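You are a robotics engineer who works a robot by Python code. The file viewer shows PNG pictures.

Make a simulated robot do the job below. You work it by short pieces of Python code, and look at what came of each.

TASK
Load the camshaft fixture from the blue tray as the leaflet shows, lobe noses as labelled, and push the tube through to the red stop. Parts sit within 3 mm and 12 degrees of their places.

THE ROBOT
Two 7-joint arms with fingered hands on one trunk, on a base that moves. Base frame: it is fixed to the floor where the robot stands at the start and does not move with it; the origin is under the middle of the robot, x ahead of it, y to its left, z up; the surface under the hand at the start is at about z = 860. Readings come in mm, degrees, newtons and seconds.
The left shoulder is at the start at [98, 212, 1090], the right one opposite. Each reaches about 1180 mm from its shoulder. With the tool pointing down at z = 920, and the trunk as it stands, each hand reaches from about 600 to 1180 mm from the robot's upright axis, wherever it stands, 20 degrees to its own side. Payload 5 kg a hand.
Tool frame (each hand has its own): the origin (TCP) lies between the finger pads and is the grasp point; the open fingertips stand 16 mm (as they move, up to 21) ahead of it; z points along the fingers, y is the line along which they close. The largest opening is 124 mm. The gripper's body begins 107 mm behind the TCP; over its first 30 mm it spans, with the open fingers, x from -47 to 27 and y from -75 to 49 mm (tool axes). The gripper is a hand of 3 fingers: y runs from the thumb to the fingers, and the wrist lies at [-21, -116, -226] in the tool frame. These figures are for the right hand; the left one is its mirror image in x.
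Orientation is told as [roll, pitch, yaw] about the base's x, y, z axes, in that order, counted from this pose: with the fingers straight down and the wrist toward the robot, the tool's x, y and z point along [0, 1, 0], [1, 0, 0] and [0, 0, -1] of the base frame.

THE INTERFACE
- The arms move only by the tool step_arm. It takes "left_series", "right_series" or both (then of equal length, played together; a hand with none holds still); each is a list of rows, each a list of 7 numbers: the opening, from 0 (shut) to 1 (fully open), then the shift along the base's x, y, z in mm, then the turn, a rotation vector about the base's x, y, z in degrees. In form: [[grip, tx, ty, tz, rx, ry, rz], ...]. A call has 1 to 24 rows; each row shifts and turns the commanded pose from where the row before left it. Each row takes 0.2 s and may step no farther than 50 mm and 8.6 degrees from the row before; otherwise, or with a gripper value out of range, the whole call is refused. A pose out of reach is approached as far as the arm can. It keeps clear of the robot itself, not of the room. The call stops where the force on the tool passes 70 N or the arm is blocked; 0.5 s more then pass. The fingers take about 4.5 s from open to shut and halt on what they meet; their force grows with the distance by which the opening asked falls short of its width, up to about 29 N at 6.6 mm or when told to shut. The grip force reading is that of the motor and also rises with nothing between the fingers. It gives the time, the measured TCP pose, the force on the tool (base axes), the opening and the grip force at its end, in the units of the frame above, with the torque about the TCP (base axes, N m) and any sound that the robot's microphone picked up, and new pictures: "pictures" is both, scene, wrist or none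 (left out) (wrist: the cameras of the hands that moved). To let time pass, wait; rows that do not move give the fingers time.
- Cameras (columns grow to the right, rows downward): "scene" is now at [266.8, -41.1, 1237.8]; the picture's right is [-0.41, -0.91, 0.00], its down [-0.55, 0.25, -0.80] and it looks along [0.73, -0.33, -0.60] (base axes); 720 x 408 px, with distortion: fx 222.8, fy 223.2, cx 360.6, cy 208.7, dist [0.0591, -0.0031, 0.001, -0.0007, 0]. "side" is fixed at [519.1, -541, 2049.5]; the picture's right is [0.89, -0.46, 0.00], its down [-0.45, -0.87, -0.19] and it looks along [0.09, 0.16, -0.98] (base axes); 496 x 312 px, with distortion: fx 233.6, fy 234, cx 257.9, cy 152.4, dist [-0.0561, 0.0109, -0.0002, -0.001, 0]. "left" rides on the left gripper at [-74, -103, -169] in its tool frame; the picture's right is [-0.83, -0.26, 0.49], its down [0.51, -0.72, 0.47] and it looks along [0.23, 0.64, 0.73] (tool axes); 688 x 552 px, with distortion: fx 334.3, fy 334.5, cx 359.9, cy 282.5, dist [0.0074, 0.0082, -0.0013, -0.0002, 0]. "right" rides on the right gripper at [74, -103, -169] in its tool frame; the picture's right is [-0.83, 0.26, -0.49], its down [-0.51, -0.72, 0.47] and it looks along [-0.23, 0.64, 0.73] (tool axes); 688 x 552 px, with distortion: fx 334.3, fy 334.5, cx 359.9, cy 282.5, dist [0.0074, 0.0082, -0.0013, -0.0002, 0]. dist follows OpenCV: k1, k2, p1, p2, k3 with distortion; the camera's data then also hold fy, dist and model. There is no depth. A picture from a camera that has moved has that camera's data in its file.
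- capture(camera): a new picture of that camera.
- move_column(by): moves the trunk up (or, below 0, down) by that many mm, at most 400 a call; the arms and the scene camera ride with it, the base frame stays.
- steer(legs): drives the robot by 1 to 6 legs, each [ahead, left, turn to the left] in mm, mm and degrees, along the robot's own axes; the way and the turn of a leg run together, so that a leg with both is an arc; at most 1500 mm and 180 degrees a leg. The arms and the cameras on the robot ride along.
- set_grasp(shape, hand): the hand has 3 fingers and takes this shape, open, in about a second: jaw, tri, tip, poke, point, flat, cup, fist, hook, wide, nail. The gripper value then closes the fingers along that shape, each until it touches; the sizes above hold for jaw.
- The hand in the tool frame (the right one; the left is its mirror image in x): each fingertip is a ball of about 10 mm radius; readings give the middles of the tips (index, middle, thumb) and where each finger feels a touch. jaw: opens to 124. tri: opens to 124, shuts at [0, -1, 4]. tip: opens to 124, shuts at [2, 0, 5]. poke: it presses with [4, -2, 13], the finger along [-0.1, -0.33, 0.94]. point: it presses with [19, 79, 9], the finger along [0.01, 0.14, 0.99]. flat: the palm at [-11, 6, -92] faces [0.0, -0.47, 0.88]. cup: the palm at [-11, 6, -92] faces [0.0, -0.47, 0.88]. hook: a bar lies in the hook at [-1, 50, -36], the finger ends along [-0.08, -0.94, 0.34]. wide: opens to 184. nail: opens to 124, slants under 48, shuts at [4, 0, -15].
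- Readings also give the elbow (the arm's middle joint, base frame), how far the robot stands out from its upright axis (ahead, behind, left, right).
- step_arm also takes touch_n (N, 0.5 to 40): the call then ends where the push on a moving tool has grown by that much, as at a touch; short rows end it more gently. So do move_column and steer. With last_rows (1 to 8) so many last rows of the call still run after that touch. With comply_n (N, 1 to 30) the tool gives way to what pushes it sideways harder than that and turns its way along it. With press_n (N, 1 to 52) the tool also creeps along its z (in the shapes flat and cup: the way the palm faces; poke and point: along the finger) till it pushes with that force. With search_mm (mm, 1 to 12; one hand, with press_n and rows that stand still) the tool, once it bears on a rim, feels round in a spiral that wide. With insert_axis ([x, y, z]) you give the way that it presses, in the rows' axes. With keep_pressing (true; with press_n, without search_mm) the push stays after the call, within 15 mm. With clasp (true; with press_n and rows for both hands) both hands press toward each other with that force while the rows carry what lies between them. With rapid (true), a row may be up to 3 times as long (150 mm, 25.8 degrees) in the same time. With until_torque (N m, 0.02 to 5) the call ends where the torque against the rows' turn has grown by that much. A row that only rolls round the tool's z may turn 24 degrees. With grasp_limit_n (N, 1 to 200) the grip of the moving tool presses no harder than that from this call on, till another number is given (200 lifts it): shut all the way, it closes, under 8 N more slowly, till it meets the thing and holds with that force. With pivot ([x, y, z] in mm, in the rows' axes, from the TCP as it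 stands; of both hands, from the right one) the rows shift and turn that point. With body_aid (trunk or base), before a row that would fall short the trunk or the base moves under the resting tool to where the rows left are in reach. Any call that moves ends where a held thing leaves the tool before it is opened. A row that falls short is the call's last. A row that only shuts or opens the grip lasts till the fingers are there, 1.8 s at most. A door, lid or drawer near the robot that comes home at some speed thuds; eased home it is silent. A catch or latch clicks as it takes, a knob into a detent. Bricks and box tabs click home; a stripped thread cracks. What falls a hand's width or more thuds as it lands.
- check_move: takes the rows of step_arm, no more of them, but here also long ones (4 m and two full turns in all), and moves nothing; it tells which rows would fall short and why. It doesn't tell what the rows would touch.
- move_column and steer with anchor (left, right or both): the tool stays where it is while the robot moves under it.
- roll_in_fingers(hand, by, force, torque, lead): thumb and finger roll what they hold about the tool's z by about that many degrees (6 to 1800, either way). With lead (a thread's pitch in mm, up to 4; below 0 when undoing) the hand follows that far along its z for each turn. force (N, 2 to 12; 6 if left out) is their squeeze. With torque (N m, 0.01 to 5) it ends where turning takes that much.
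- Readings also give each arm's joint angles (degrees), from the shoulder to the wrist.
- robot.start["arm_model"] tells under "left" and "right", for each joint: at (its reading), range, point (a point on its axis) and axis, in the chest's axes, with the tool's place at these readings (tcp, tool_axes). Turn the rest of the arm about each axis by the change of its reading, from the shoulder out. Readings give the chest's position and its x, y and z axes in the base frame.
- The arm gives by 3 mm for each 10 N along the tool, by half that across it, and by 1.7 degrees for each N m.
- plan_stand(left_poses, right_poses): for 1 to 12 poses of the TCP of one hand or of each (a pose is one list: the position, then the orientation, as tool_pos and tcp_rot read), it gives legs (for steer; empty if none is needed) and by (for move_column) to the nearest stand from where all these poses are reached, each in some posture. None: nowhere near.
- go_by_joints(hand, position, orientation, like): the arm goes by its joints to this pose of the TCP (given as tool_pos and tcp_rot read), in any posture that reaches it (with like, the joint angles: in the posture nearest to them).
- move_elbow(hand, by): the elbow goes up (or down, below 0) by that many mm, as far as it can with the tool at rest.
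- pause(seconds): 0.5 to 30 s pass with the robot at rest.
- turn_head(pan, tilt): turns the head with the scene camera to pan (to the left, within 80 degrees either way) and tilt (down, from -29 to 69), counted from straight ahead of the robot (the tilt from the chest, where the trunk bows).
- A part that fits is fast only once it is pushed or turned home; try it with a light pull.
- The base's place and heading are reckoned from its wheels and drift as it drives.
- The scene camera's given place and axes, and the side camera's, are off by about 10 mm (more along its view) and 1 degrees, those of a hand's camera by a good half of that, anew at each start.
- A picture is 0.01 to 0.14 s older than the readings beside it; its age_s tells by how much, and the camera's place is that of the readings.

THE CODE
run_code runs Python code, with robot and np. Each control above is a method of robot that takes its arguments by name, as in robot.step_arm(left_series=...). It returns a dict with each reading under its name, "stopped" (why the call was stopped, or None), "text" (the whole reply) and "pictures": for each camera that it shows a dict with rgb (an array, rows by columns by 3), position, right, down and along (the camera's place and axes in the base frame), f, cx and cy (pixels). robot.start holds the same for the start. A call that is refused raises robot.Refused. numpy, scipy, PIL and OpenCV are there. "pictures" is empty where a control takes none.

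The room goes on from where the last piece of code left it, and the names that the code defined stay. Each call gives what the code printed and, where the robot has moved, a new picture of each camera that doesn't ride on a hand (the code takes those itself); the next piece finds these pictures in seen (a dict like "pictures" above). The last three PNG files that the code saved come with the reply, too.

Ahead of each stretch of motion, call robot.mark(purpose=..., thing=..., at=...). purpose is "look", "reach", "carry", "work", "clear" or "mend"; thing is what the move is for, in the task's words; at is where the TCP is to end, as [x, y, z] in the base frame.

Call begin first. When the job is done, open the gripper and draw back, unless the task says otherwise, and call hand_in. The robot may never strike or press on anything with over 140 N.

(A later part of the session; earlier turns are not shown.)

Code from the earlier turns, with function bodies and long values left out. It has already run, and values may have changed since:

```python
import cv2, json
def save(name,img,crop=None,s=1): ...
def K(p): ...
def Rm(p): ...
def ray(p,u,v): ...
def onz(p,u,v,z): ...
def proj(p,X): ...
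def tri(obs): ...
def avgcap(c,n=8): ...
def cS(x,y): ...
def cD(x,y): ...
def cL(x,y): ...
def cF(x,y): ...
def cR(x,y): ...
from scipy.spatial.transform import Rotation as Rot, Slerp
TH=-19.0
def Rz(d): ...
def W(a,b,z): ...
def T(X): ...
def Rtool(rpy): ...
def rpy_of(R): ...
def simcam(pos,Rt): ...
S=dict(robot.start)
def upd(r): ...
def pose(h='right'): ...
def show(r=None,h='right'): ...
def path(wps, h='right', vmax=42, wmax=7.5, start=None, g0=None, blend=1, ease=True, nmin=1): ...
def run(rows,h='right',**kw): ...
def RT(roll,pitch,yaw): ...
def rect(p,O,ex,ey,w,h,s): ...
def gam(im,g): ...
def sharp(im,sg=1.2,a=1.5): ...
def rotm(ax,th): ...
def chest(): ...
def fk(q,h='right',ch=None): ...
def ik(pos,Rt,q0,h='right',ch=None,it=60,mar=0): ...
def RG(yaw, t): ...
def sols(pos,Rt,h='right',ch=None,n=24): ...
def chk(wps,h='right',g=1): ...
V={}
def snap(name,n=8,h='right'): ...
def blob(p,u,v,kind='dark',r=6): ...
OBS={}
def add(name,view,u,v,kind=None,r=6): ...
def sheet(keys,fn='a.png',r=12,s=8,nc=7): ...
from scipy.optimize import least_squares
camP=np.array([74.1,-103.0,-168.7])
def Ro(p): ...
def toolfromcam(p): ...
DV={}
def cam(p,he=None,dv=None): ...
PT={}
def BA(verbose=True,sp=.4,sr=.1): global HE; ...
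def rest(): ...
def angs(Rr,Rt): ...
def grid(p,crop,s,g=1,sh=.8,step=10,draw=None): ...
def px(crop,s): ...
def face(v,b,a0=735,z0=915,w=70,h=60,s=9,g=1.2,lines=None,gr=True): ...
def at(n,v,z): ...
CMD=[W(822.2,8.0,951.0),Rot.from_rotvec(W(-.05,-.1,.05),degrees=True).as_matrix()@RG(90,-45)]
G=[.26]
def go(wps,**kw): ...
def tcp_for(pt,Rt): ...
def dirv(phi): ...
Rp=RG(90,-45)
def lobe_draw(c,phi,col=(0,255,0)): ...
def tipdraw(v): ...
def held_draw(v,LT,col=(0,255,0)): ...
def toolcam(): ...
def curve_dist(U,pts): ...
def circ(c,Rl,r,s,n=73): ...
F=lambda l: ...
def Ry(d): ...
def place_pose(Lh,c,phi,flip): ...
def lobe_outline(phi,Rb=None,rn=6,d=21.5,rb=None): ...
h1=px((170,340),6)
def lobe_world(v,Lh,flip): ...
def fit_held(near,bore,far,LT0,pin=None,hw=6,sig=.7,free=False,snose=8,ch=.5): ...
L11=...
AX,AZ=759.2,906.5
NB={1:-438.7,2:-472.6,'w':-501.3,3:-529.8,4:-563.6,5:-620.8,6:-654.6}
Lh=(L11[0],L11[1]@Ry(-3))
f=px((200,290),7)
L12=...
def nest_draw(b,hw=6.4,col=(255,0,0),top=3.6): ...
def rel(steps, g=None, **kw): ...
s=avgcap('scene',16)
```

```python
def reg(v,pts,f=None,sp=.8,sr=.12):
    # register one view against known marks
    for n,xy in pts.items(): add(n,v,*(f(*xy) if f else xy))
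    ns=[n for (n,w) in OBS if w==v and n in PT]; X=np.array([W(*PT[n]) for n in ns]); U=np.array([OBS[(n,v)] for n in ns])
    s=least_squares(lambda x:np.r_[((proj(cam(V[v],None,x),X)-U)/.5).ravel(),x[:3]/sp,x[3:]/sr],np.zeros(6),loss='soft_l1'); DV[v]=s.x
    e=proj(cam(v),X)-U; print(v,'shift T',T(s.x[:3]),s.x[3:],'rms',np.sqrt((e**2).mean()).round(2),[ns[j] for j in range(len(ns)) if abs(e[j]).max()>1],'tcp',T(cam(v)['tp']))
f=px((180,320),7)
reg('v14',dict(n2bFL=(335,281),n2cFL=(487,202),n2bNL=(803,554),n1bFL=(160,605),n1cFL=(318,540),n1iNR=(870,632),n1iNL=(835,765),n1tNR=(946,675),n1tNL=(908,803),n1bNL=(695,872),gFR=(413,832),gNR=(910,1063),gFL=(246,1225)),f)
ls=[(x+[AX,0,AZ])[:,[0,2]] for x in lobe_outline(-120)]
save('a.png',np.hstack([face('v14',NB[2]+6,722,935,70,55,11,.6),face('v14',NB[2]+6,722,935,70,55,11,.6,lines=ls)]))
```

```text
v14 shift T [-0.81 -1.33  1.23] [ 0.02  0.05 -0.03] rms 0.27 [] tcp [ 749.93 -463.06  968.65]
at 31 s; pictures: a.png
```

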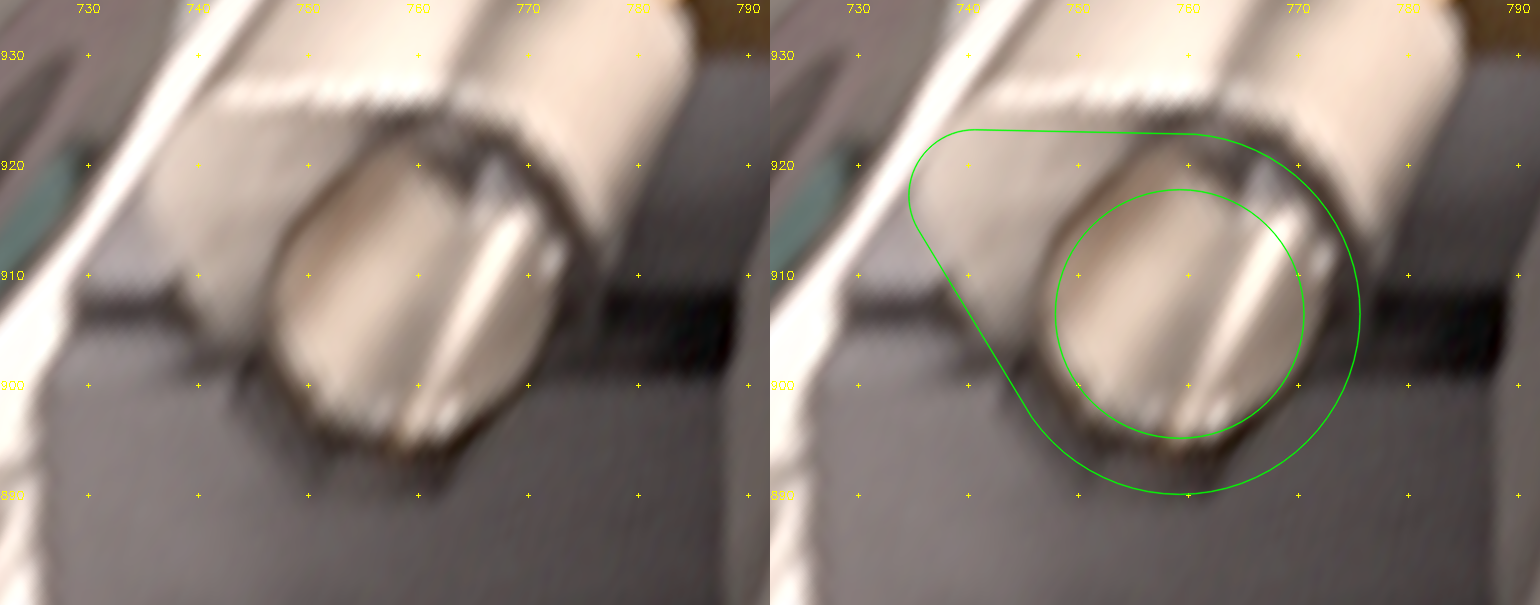

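```python
AZ=907.6; AX=759.3; RB=16.8
def autoreg(v,names=None,thr=.88,half=5,srch=5,maxang=25,vis=None):
    c=cam(V[v],None,np.zeros(6)); got={}
    for k in [k for k in OBS if k[1]==v]: del OBS[k]
    for n in (names or PT):
        X=W(*PT[n]); d=X-c['position']; dist=np.linalg.norm(d); d/=dist
        if d@c['along']<.5: continue
        u=proj(c,X)[0]
        if not(12<u[0]<676 and 12<u[1]<540): continue
        best=None
        for (m,w) in OBS:
            if m==n and w!=v:
                cw=cam(w); e=X-cw['position']; a=np.degrees(np.arccos(np.clip(e@d/np.linalg.norm(e),-1,1)))
                if a<maxang and(best is None or a<best[0]): best=(a,w,cw)
        if not best: continue
        a,w,cw=best; Xw=onz(cw,*OBS[(n,w)],X[2]); ex,ey=W(1,0,0),W(0,1,0); s=4
        A=rect(cw,Xw-half*(ex+ey),ex,ey,2*half,2*half,s); B=rect(c,X-(half+srch)*(ex+ey),ex,ey,2*(half+srch),2*(half+srch),s)
        m=cv2.matchTemplate(gam(B,.6),gam(A,.6),cv2.TM_CCOEFF_NORMED); _,mx,_,l=cv2.minMaxLoc(m)
        if mx>thr and 0<min(l) and max(l)<m.shape[0]-1: got[n]=tuple(proj(c,X+ex*(l[0]/s-srch)+ey*(l[1]/s-srch))[0])
    if len(got)<3: print('few marks',got); return
    reg(v,got); c=cam(v)
    bad=[n for n in got if np.abs(proj(c,W(*PT[n]))[0]-got[n]).max()>1]
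    for n in bad: del OBS[(n,v)]
    print('   marks',len(got)-len(bad))
    if bad: reg(v,{})
for v in ['v6','v7','v13']: autoreg(v)
lc=np.array([764.0,49.0,883.7]); gp=tcp_for(W(*(lc+15.4*dirv(97))),Rp); print(T(gp))
CMD[0]=cam('v14')['tp']
w=[(W(748,-420,1000),RG(-78,-15),.18),(W(745,-210,1010),RG(0,-18),.18),(W(795,20,975),RG(76,-42),.18),(gp+W(18,0,48),Rp,.18),(gp+W(12,0,22),Rp,.18,18)]
c=chk(w+[(gp,Rp)]); print(c['text'],len(path(w,start=CMD,wmax=8.5)))
robot.mark(purpose='reach',thing='second cam lobe on the blue tray',at=gp.tolist())
if 'every row is in reach' in c['text']:
    r=go(w,wmax=8.5,hold=1); snap('v15'); autoreg('v15')
    save('a.png',grid('v15',(250,280,410,440),7,1.2,draw=lobe_draw(lc,61)+lobe_draw(lc+[0,44.2,0],61)))
```

```text
v6 shift T [-0.76 -0.02  0.32] [ 0.01 -0.06  0.03] rms 0.52 ['y1'] tcp [782.8    6.45 887.47]
   marks 10
v6 shift T [-0.65 -0.25  0.46] [ 0.01  0.01 -0.01] rms 0.19 [] tcp [782.91   6.22 887.6 ]
v7 shift T [-0.59 -0.53  0.29] [ 0.04 -0.11  0.04] rms 0.53 ['y1'] tcp [782.71   4.92 886.71]
   marks 10
v7 shift T [-0.46 -0.81  0.42] [ 0.06 -0.02  0.01] rms 0.22 [] tcp [782.84   4.64 886.85]
v13 shift T [-1.04 -0.92  0.88] [ 0.12 -0.11  0.02] rms 0.43 ['n1tFR', 'n2bNL', 'n5tFR'] tcp [ 750.37 -472.02  929.42]
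   marks 28
v13 shift T [-1.02 -0.89  0.93] [ 0.13 -0.08  0.03] rms 0.33 [] tcp [ 750.39 -471.98  929.48]
[783.46  49.   888.05]
every row is in reach
right fingertips at the last pose, as now bent (base frame): [[759.0, -190.0, 885.0], [802.0, -232.0, 919.0], [748.0, -230.0, 885.0]] 25
t 37.2 stop None | T [797.37  49.07 908.4 ] rpyT [45.2  0.  89.7] | F(T) [-1.07 -0.58  0.1 ] M(T) [0.02 0.04 0.02] open 23.4 gf 0.0
   q [-50.5, 137.8, 77.9, 64.3, 152.3, -88.0, -38.6] tips [[2.0, 20.5, 4.9], [-13.5, -4.9, -57.2], [-0.5, -21.3, 3.3]] elbow [ 614.39 -325.93 1105.5 ]
    right joints allow a turn about the tool's z of [130.0, -30.0]
   rest [797.81  48.7  908.77] err [ 2.35 -0.3  -1.28] [ 0.04  0.15 -0.14]
v15 shift T [-0.51 -0.04  0.33] [-0.01  0.01  0.04] rms 0.29 [] tcp [797.29  48.67 909.1 ]
   marks 10
at 37 s; pictures: scene, side, a.png
```

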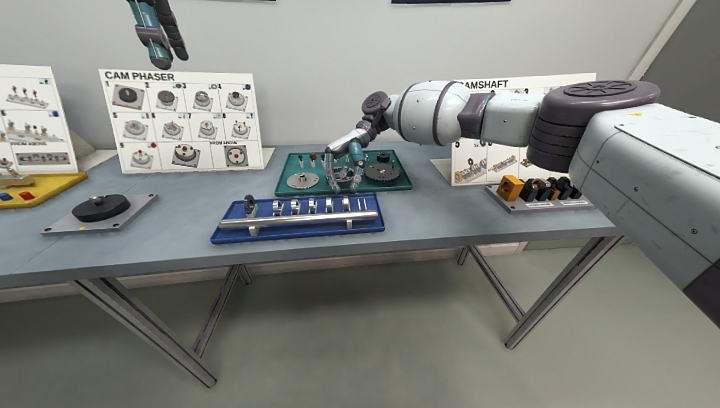

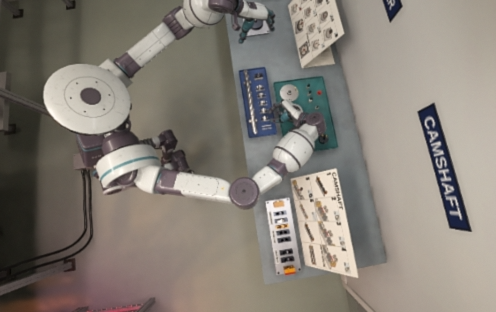

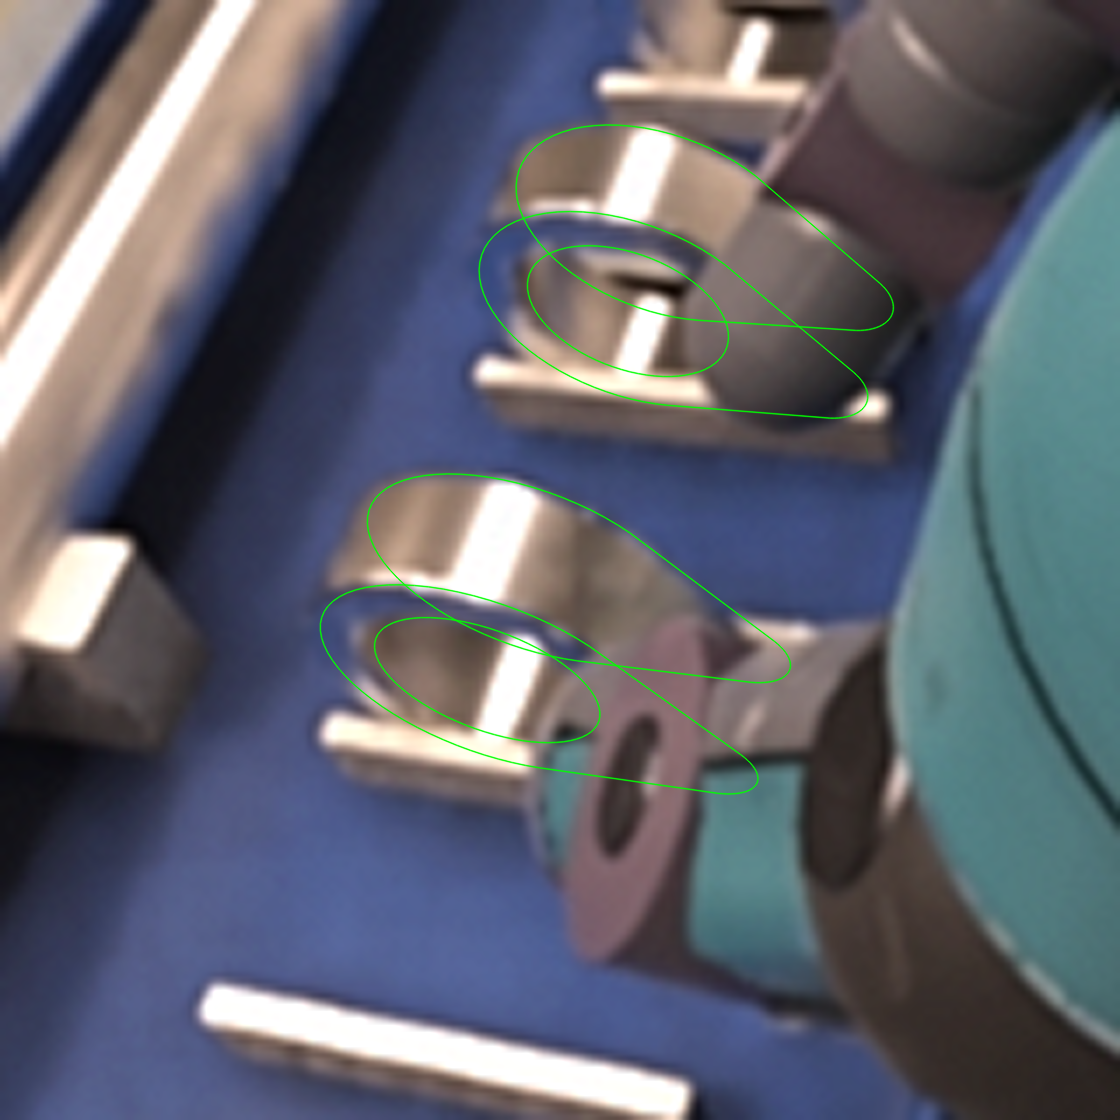

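```python
gp=W(783.0,48.9,887.4); c=cam('v15'); CMD[0],CMD[1]=c['tp'],c['tR']
def grab(gp,Rp,g=.18,lim=20):
    rows=path([(gp,Rp,g)],start=CMD,vmax=10)+[[g,0,0,0,0,0,0]]+[[0,0,0,0,0,0,0]]*3
    r=run(rows,grasp_limit_n=lim); CMD[0],CMD[1]=gp,Rp; G[0]=0; return r
r=grab(gp,Rp); snap('v16'); autoreg('v16')
LN=((L11[0]+L12[0])/2,Rot.from_matrix([Lh[1],L12[1]]).mean().as_matrix())
hp,hR=place_pose(LN,(AX,NB[1],AZ+26),120,True); print(T(hp),rpy_of(Rz(-TH)@hR),'cam',T(hp+hR@camP))
save('a.png',grid('v16',(270,280,410,430),6,1.2,draw=lobe_draw(lc,61)))
if 6<S['right_opening']<12:
    w=[(gp+W(0,0,12),Rp,0,8),(gp+W(0,0,45),Rp,0,22),(W(770,-20,985),RG(62,-35),0),(W(740,-210,1010),RG(-5,-17),0),(hp+W(0,12,48),Rz(8)@hR,0),(hp+W(0,0,22),hR,0,20),(hp,hR,0,14)]
    c=chk(w+[(hp-[0,0,26],hR)],g=0); print(c['text'])
    if 'every row is in reach' in c['text']:
        robot.mark(purpose='carry',thing='second cam lobe to the other NOSES FRONT nest',at=(hp-[0,0,24]).tolist())
        r=go(w[:4],wmax=8.5); snap('v17')
        save('b.png',grid('v17',(285,305,415,415),9,1.0,draw=held_draw('v17',LN)))
```

```text
t 40.0 stop None | T [782.79  48.39 888.7 ] rpyT [45.2  0.  89.6] | F(T) [ 0.3   1.27 -0.2 ] M(T) [-0.01 -0.01 -0.05] open 8.8 gf 20.2
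   q [-51.5, 136.3, 77.4, 67.8, 151.9, -85.2, -38.9] tips [[2.7, 12.4, 5.2], [-12.0, -4.7, -66.9], [-0.6, -13.6, 2.6]] elbow [ 611.86 -336.11 1098.7 ]
    left_mean force [-0.12, 0.18, 0.27]
    right_mean force [0.0, 0.57, 0.02]
    right_touch [[3.1, 5.3, 4.9], None, [0.1, -6.3, 2.9]]
    right joints allow a turn about the tool's z of [130.0, -40.0]
v16 shift T [-0.62  0.75  1.01] [0.03 0.01 0.08] rms 0.32 [] tcp [783.02  48.37 888.52]
   marks 9
[ 749.81 -437.39  952.13] [-11.88  -6.76 -91.4 ] cam [ 859.96 -320.14 1088.79]
every row is in reach
right fingertips at the last pose, as now bent (base frame): [[564.0, -670.0, 921.0], [573.0, -647.0, 992.0], [571.0, -644.0, 921.0]]
t 43.7 stop None | T [ 740.96 -211.6  1011.3 ] rpyT [-1.3 17.2 -5.5] | F(T) [ 0.22 -0.03 -0.9 ] M(T) [ 0.   -0.01  0.  ] open 8.4 gf 19.6
   q [-6.0, 104.4, 57.1, 114.0, 87.8, -89.2, 58.8] tips [[2.7, 12.4, 5.2], [-12.0, -2.1, -71.3], [-0.6, -13.6, 2.6]] elbow [ 419.39 -563.46 1186.4 ]
    right_touch [[1.5, 5.1, 5.1], None, [1.8, -7.1, 3.6]]
    right joints allow a turn about the tool's z of [140.0, -190.0]
   rest [ 739.8  -212.68 1011.31] err [-0.2  -2.68  1.31] [ 0.19  0.24 -0.14]
at 44 s; pictures: scene, side, a.png, b.png
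```

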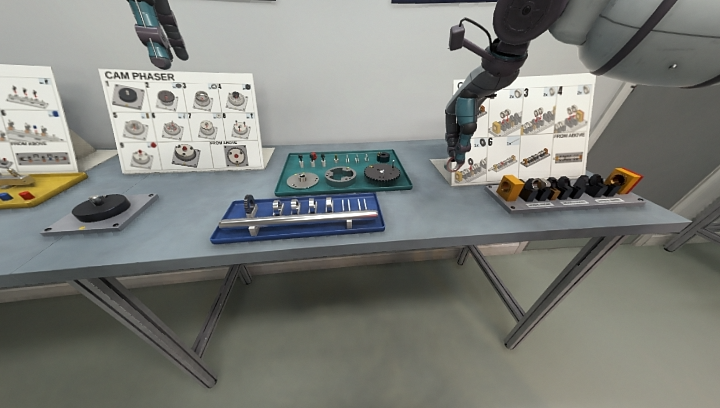

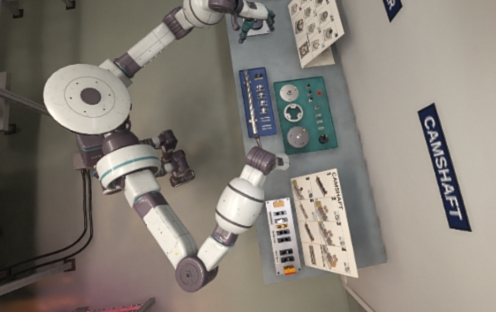

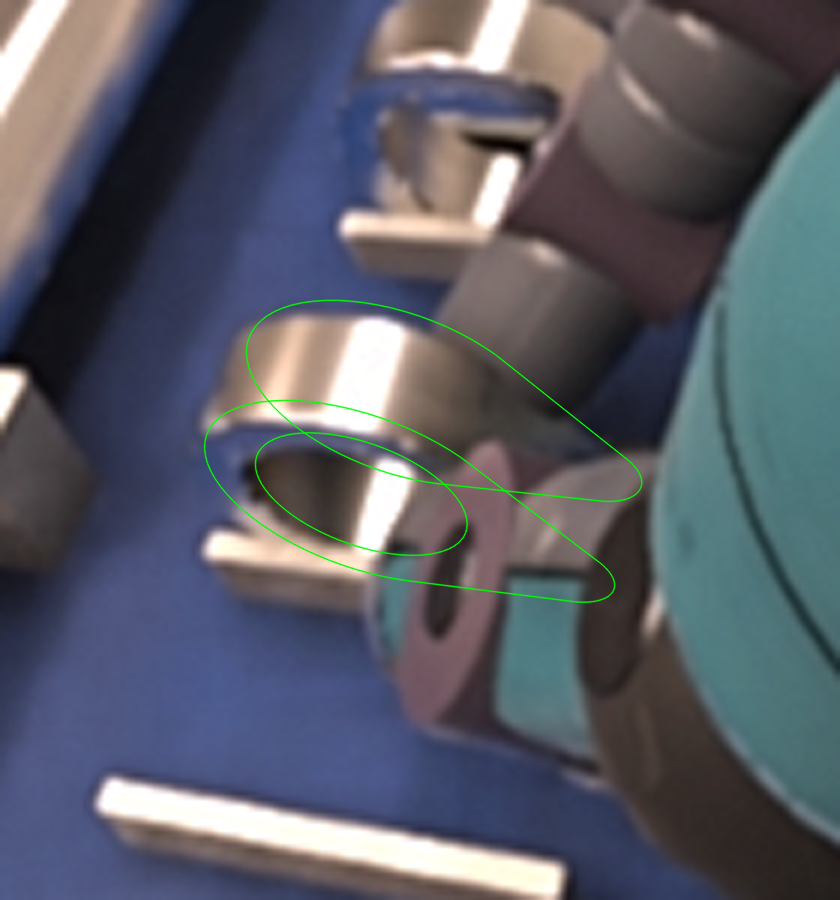

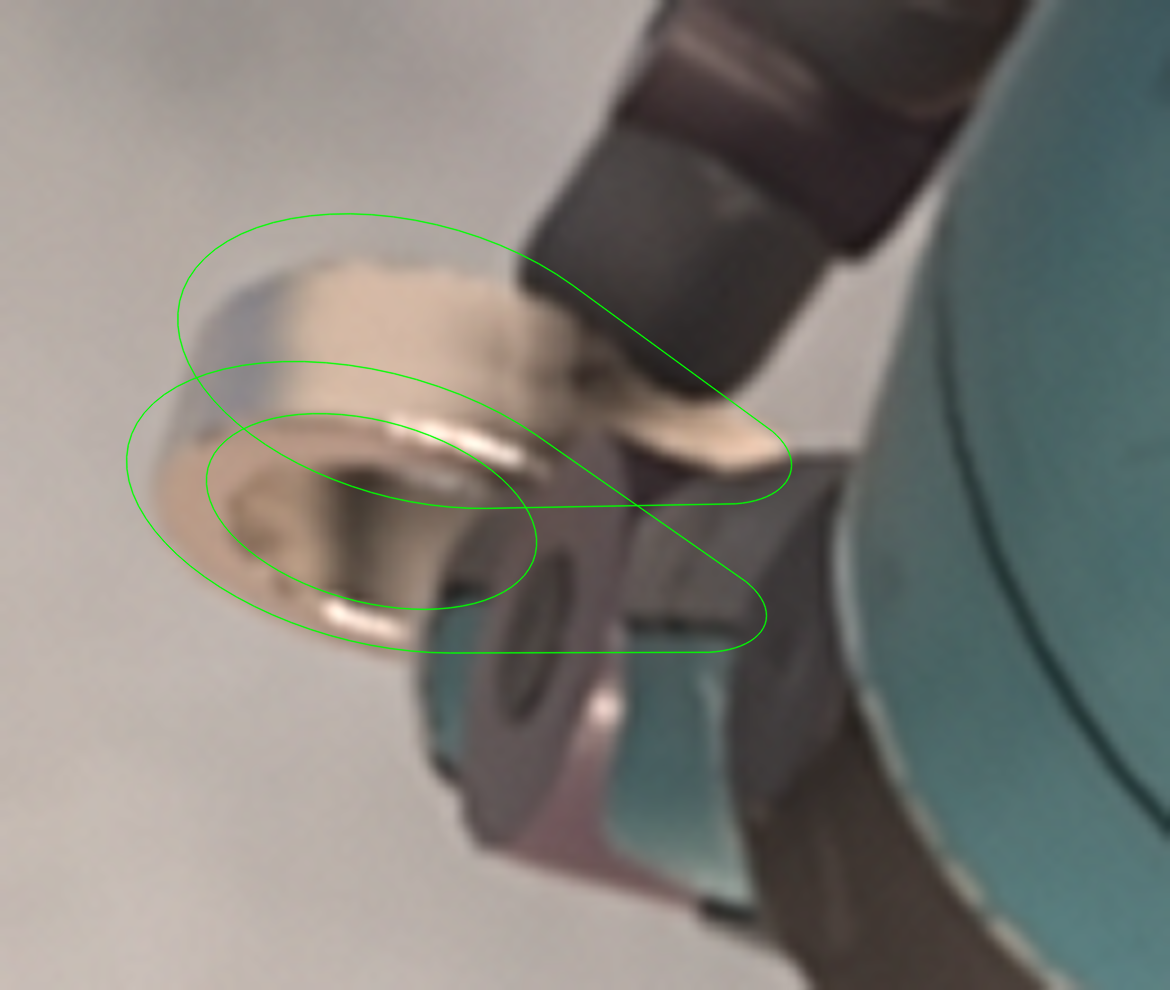

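```python
RB,RBORE=16.6,11.5
f=px((285,305),9)
L17=fit_held(F([(158,500),(190,455),(250,428),(330,420),(430,440),(520,472),(175,550),(230,600),(300,632),(390,658)]),F([(230,520),(262,483),(340,464),(430,478),(262,568),(330,606),(400,626)]),F([(215,318),(280,275),(370,260),(480,278),(745,410),(785,440)]),LN)
hp,hR=place_pose(L17,(AX,NB[1],AZ+22),120,True); print(T(hp),rpy_of(Rz(-TH)@hR),'cam',T(hp+hR@camP))
w=[(hp+W(0,12,50),Rz(8)@hR,0),(hp+W(0,0,24),hR,0,20),(hp,hR,0,14)]
c=chk(w+[(hp-[0,0,22],hR)],g=0); print(c['text'])
if 'every row is in reach' in c['text'] and T(hp+hR@camP)[0]<880:
    CMD[0]=CMD[0]+W(-.5,-1.5,1)
    r=go(w,wmax=8.5,hold=2); snap('v18'); autoreg('v18')
    lobe_world('v18',L17,True)
    save('a.png',grid('v18',(260,305,415,425),9,.6))
    save('b.png',grid('v18',(200,280,430,500),5,.6,draw=held_draw('v18',L17)+nest_draw(NB[1],top=2.6)))
```

```text
centre [11.01 -2.92 14.97] axis [0.11 0.99 0.05] x [-2.12 -1.81 -1.2  -3.46 -3.45  2.96  0.   -0.  ] 
 sd [0.41 0.7  1.46 0.61 1.01 2.96 0.01 0.01] rms 0.34814339107236336 pinch r,phi 14.28433411439744 27.104468835481406 0.36502071358949206
[ 750.49 -439.66  946.2 ] [ -8.54  -3.78 -95.71] cam [ 859.57 -336.96 1094.91]
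every row is in reach
right fingertips at the last pose, as now bent (base frame): [[563.0, -671.0, 919.0], [568.0, -652.0, 995.0], [571.0, -646.0, 919.0]]
t 47.5 stop None | T [ 752.07 -440.13  944.7 ] rpyT [ -8.6  -3.7 -95.8] | F(T) [ 0.44  0.26 -1.1 ] M(T) [-0.01  0.01  0.01] open 8.4 gf 20.3
   q [13.7, 117.4, 10.5, 101.9, 87.6, -105.3, 129.1] tips [[2.7, 12.4, 5.2], [-12.0, -2.1, -71.3], [-0.6, -13.6, 2.6]] elbow [ 409.22 -532.69 1285.2 ]
    left_mean force [0.16, 0.43, -0.07]
    right_mean force [0.12, -0.13, -1.02]
    right_touch [[1.2, 4.9, 4.5], None, [1.1, -6.6, 2.9]]
    right joints allow a turn about the tool's z of [80.0, -200.0]
   rest [ 752.15 -439.52  944.9 ] err [ 1.65  0.15 -1.29] [ 0.21  0.04 -0.21]
v18 shift T [-0.95  0.53  1.01] [ 0.06 -0.04  0.09] rms 0.93 ['FL', 'n1bNL', 'n4tFR'] tcp [ 751.19 -438.99  945.91]
   marks 19
v18 shift T [-0.81  0.66  1.24] [ 0.1  -0.01  0.07] rms 0.3 [] tcp [ 751.34 -438.86  946.14]
lobe centre [ 760.13 -437.83  929.54] axis [0.   1.   0.01] yaw,tilt [-0.14  0.31] phi -120.06285316883249
at 48 s; pictures: scene, side, a.png, b.png
```

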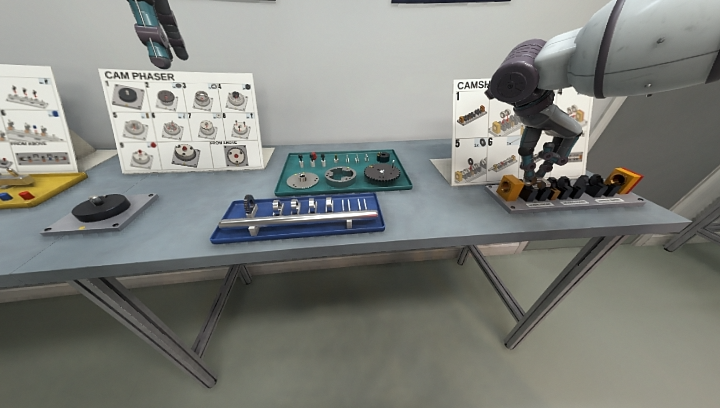

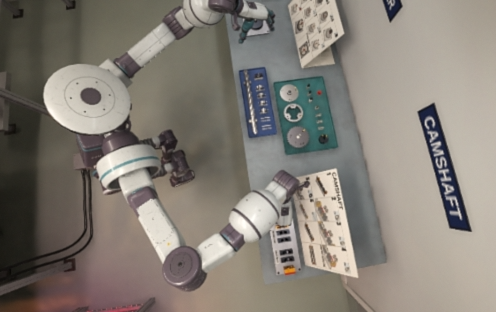

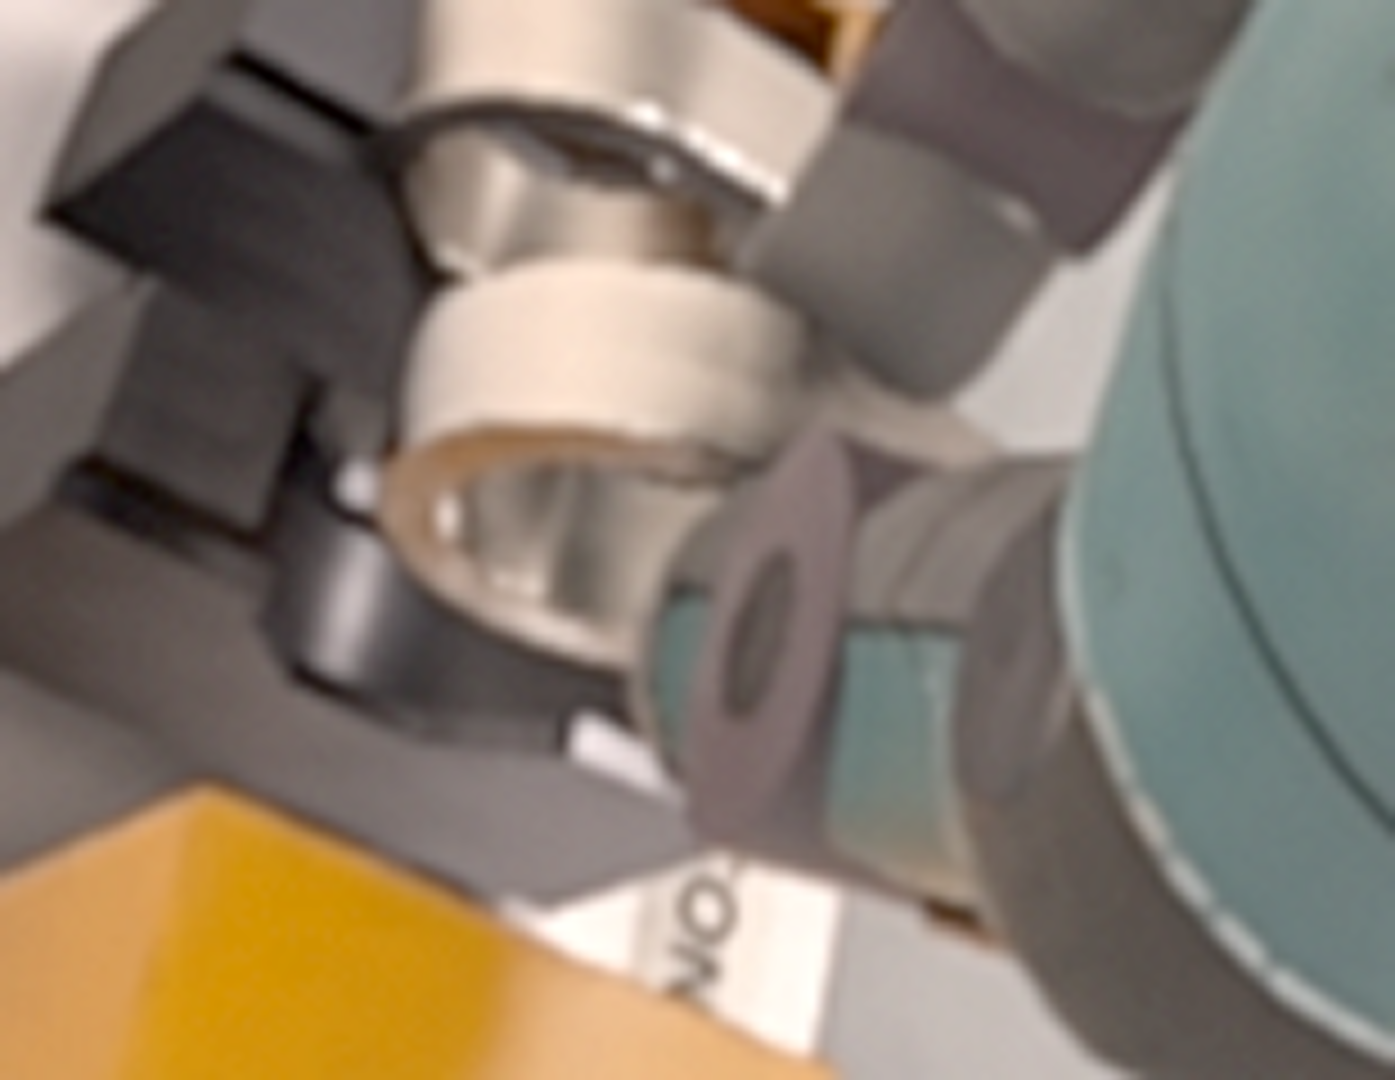

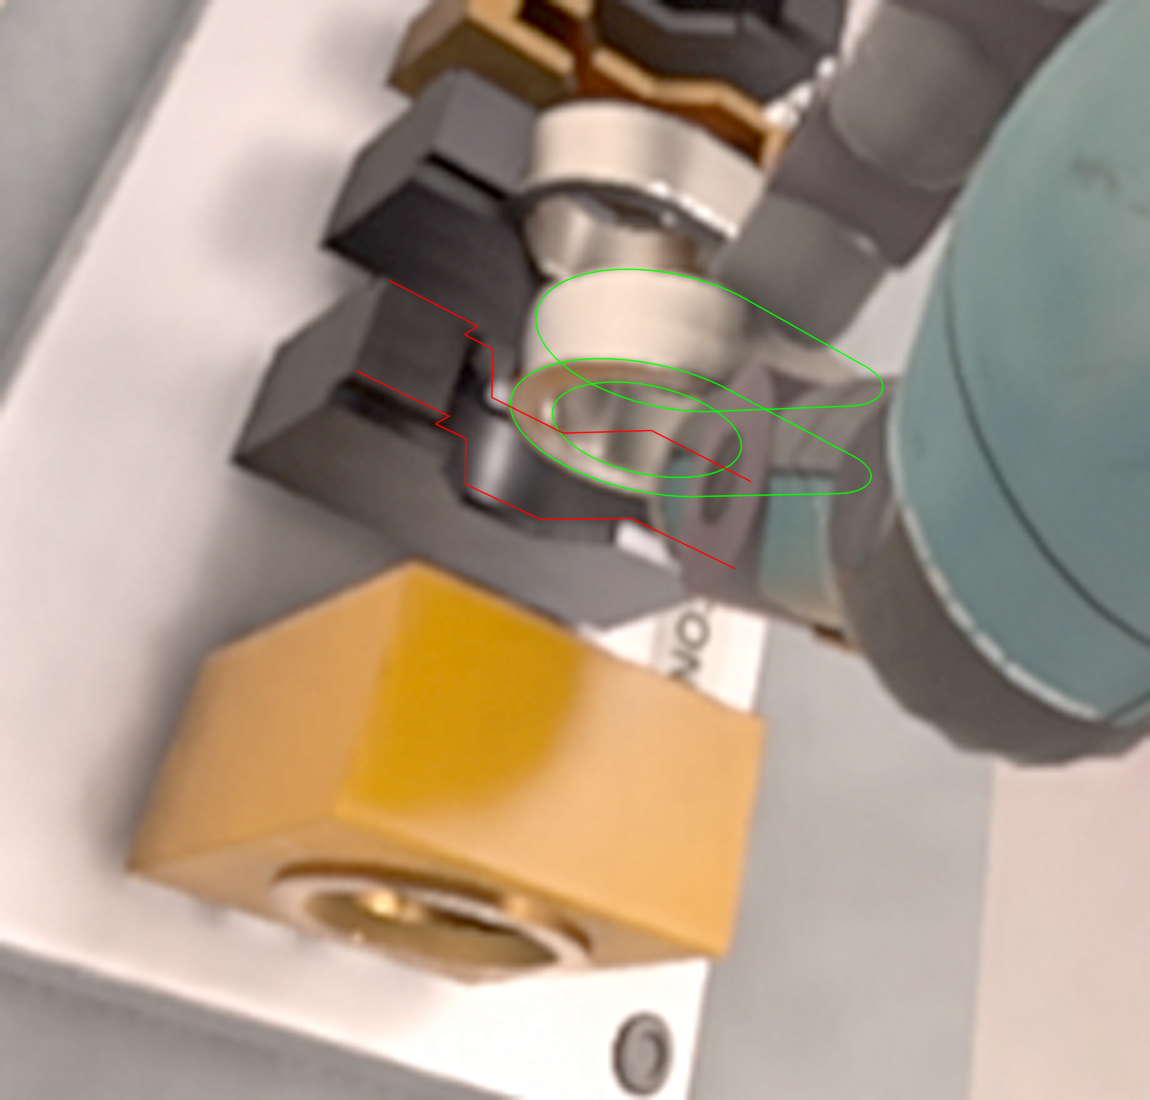

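```python
r=rel([(-.4,-.4,-2),(-.3,-.4,-3),(0,0,-2.5),(0,0,-2),(0,0,-1.5)]+[(0,0,-1.2)]*7+[(0,0,0)]*2,touch_n=2.5)
snap('v19'); autoreg('v19'); lobe_world('v19',L17,True)
save('a.png',grid('v19',(230,280,420,450),7,.6))
s=avgcap('scene',16); save('b.png',sharp(gam(s['rgb'],.7),1,.5),(490,150,590,215),12)
```

```text
t 50.2 stop stopped in row 11 (right hand): the force on the tool changed by as much as was asked; the commanded pose now lies on the row's line, as far along as the tool got | T [ 751.13 -438.34  931.  ] rpyT [ -8.5  -3.7 -95.9] | F(T) [-0.91 -0.42 -0.1 ] M(T) [ 0.01 -0.01  0.02] open 8.5 gf 19.8
   q [14.0, 122.1, 4.6, 102.3, 91.3, -98.8, 130.1] tips [[2.7, 12.4, 5.2], [-12.0, -2.1, -71.3], [0.6, -14.4, 3.4]] elbow [ 416.67 -501.78 1312.7 ]
    right_touch [[2.8, 4.3, 5.7], None, [2.5, -6.7, 3.1]]
    right joints allow a turn about the tool's z of [80.0, -210.0]
    stopped in row 11 (right hand) the force on the tool changed by as much as was asked; the commanded pose now lies on the row's line, as far along as the tool got
   rest [ 750.1  -438.37  931.25] cmd [ 750.61 -438.35  931.12]
v19 shift T [-0.01 -0.54 -0.37] [ 0.02 -0.02 -0.08] rms 0.42 [] tcp [ 750.08 -438.92  930.88]
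   marks 19
lobe centre [ 758.85 -437.91  914.26] axis [0.01 1.   0.01] yaw,tilt [-0.29  0.29] phi -120.16471307354948
at 50 s; pictures: scene, side, a.png, b.png
```

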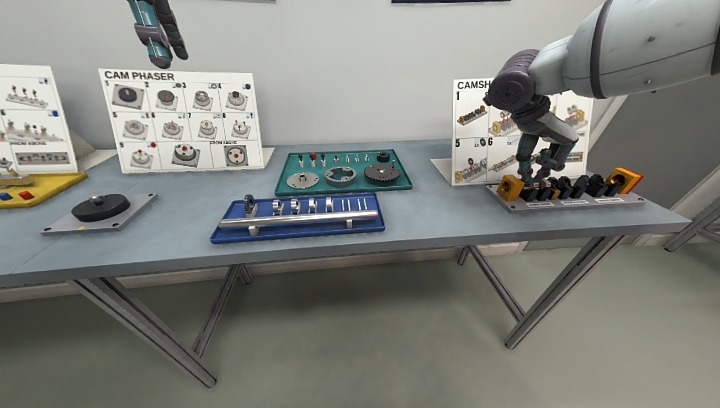

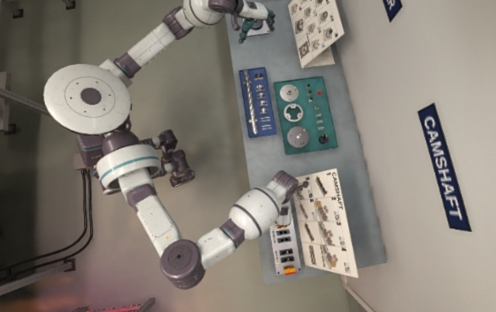

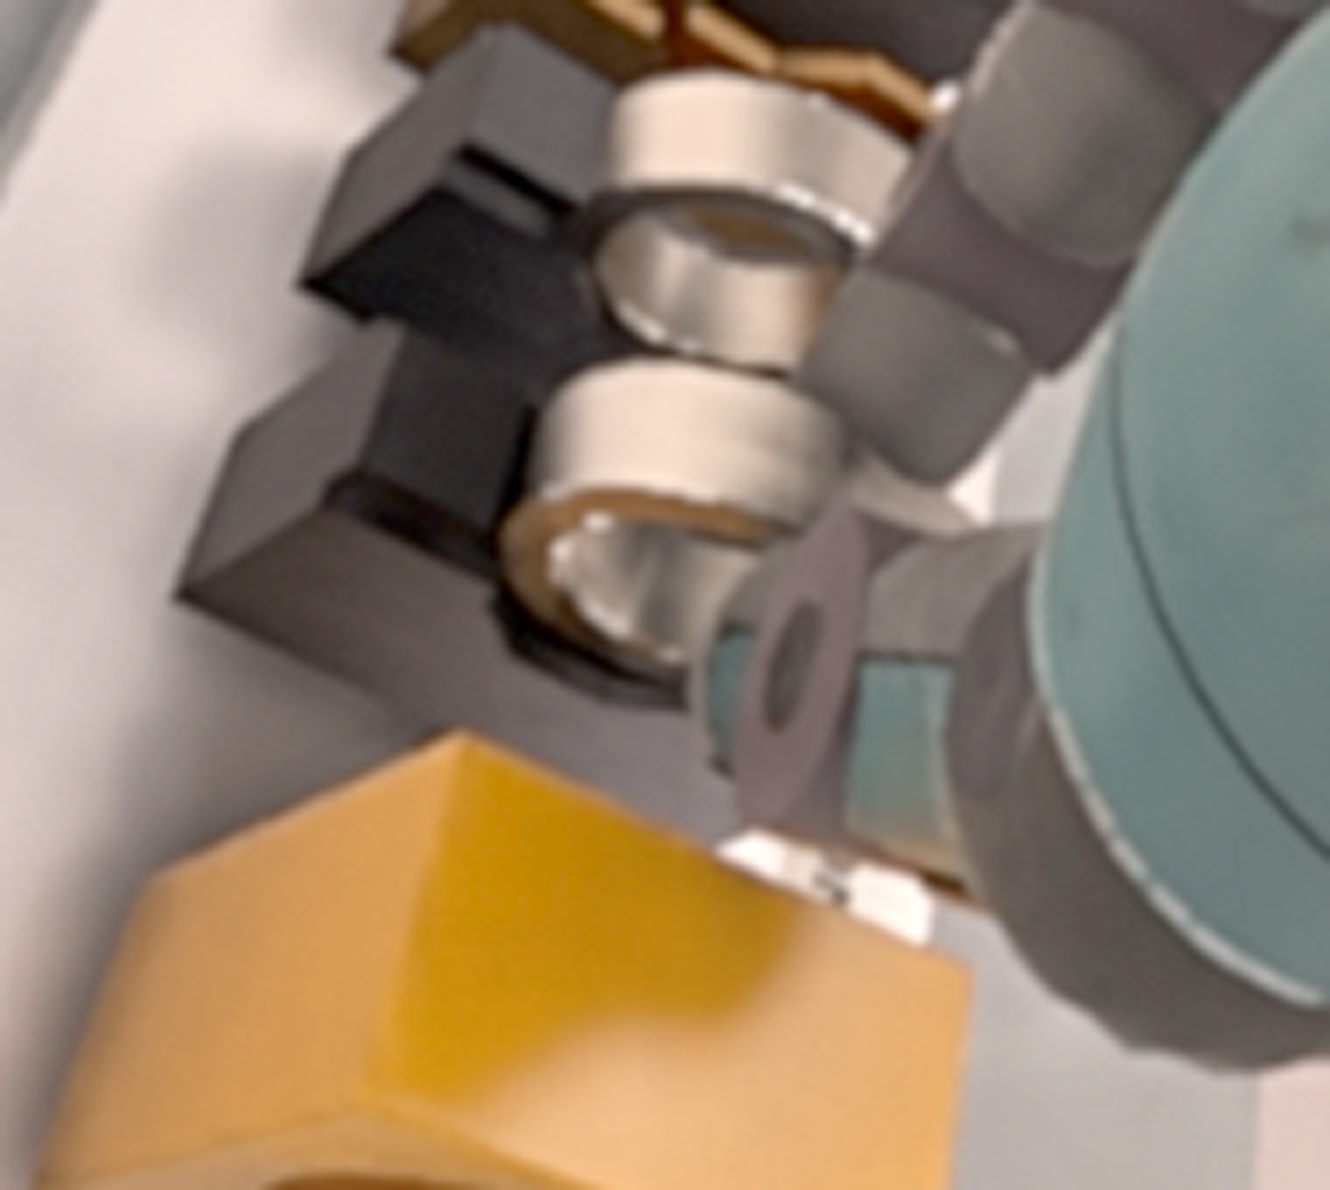

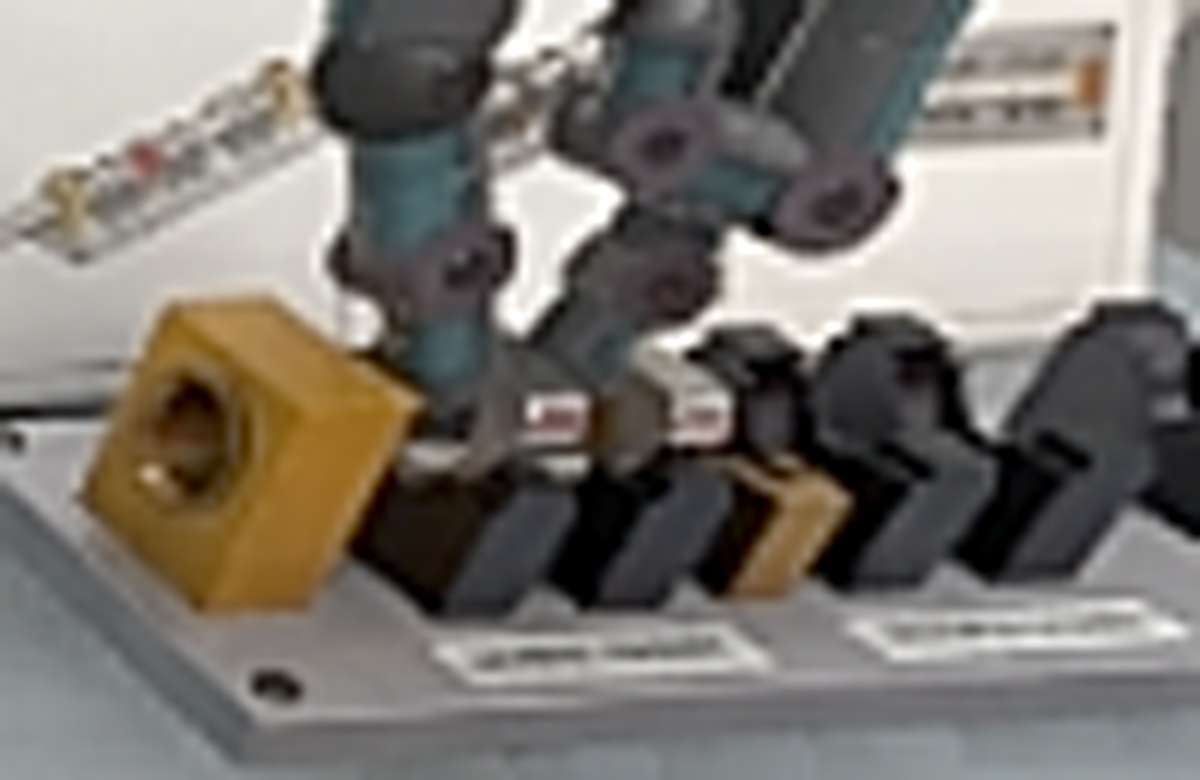

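```python
save('c.png',grid('v19',(260,305,415,425),8,.6,draw=held_draw('v19',L17)+nest_draw(NB[1],top=2.6)))
r=rel([(.2,-.3,-1),(.2,-.2,-1),(0,0,-1),(0,0,-1),(0,0,0),(0,0,0)],touch_n=3.0)
snap('v20'); autoreg('v20'); lobe_world('v20',L17,True)
save('a.png',grid('v20',(230,280,420,450),7,.6))
save('b.png',grid('v20',(260,305,415,425),8,.6,draw=held_draw('v20',L17)+nest_draw(NB[1],top=2.6)))
```

```text
t 52.0 stop stopped in row 6 (right hand): the force on the tool changed by as much as was asked; the commanded pose now lies on the row's line, as far along as the tool got | T [ 752.21 -439.02  927.8 ] rpyT [ -8.6  -3.7 -95.8] | F(T) [0.85 0.29 1.2 ] M(T) [0.03 0.   0.03] open 8.4 gf 20.6
   q [13.6, 122.0, 4.7, 102.1, 91.1, -98.5, 130.1] tips [[2.7, 12.4, 5.2], [-12.0, -2.1, -71.3], [0.5, -13.3, 3.1]] elbow [ 419.04 -508.37 1314.5 ]
    left_mean force [0.22, -0.14, 0.29]
    right_mean force [1.25, 0.17, 1.29]
    right_touch [[2.2, 4.9, 4.6], None, [0.8, -6.2, 3.0]]
    right joints allow a turn about the tool's z of [80.0, -210.0]
    stopped in row 6 (right hand) the force on the tool changed by as much as was asked; the commanded pose now lies on the row's line, as far along as the tool got
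   rest [ 751.57 -438.83  929.  ] cmd [ 751.89 -438.93  928.4 ]
v20 shift T [ 0.12 -1.01 -1.14] [ 0.08 -0.03 -0.02] rms 0.46 ['n5bNL'] tcp [ 751.69 -439.84  927.85]
   marks 18
v20 shift T [ 0.11 -1.04 -1.15] [ 0.07 -0.02 -0.01] rms 0.43 [] tcp [ 751.68 -439.86  927.85]
lobe centre [ 760.45 -438.86  911.24] axis [0.   1.   0.01] yaw,tilt [-0.27  0.29] phi -120.15586244717704
at 52 s; pictures: scene, side, c.png, a.png, b.png
```

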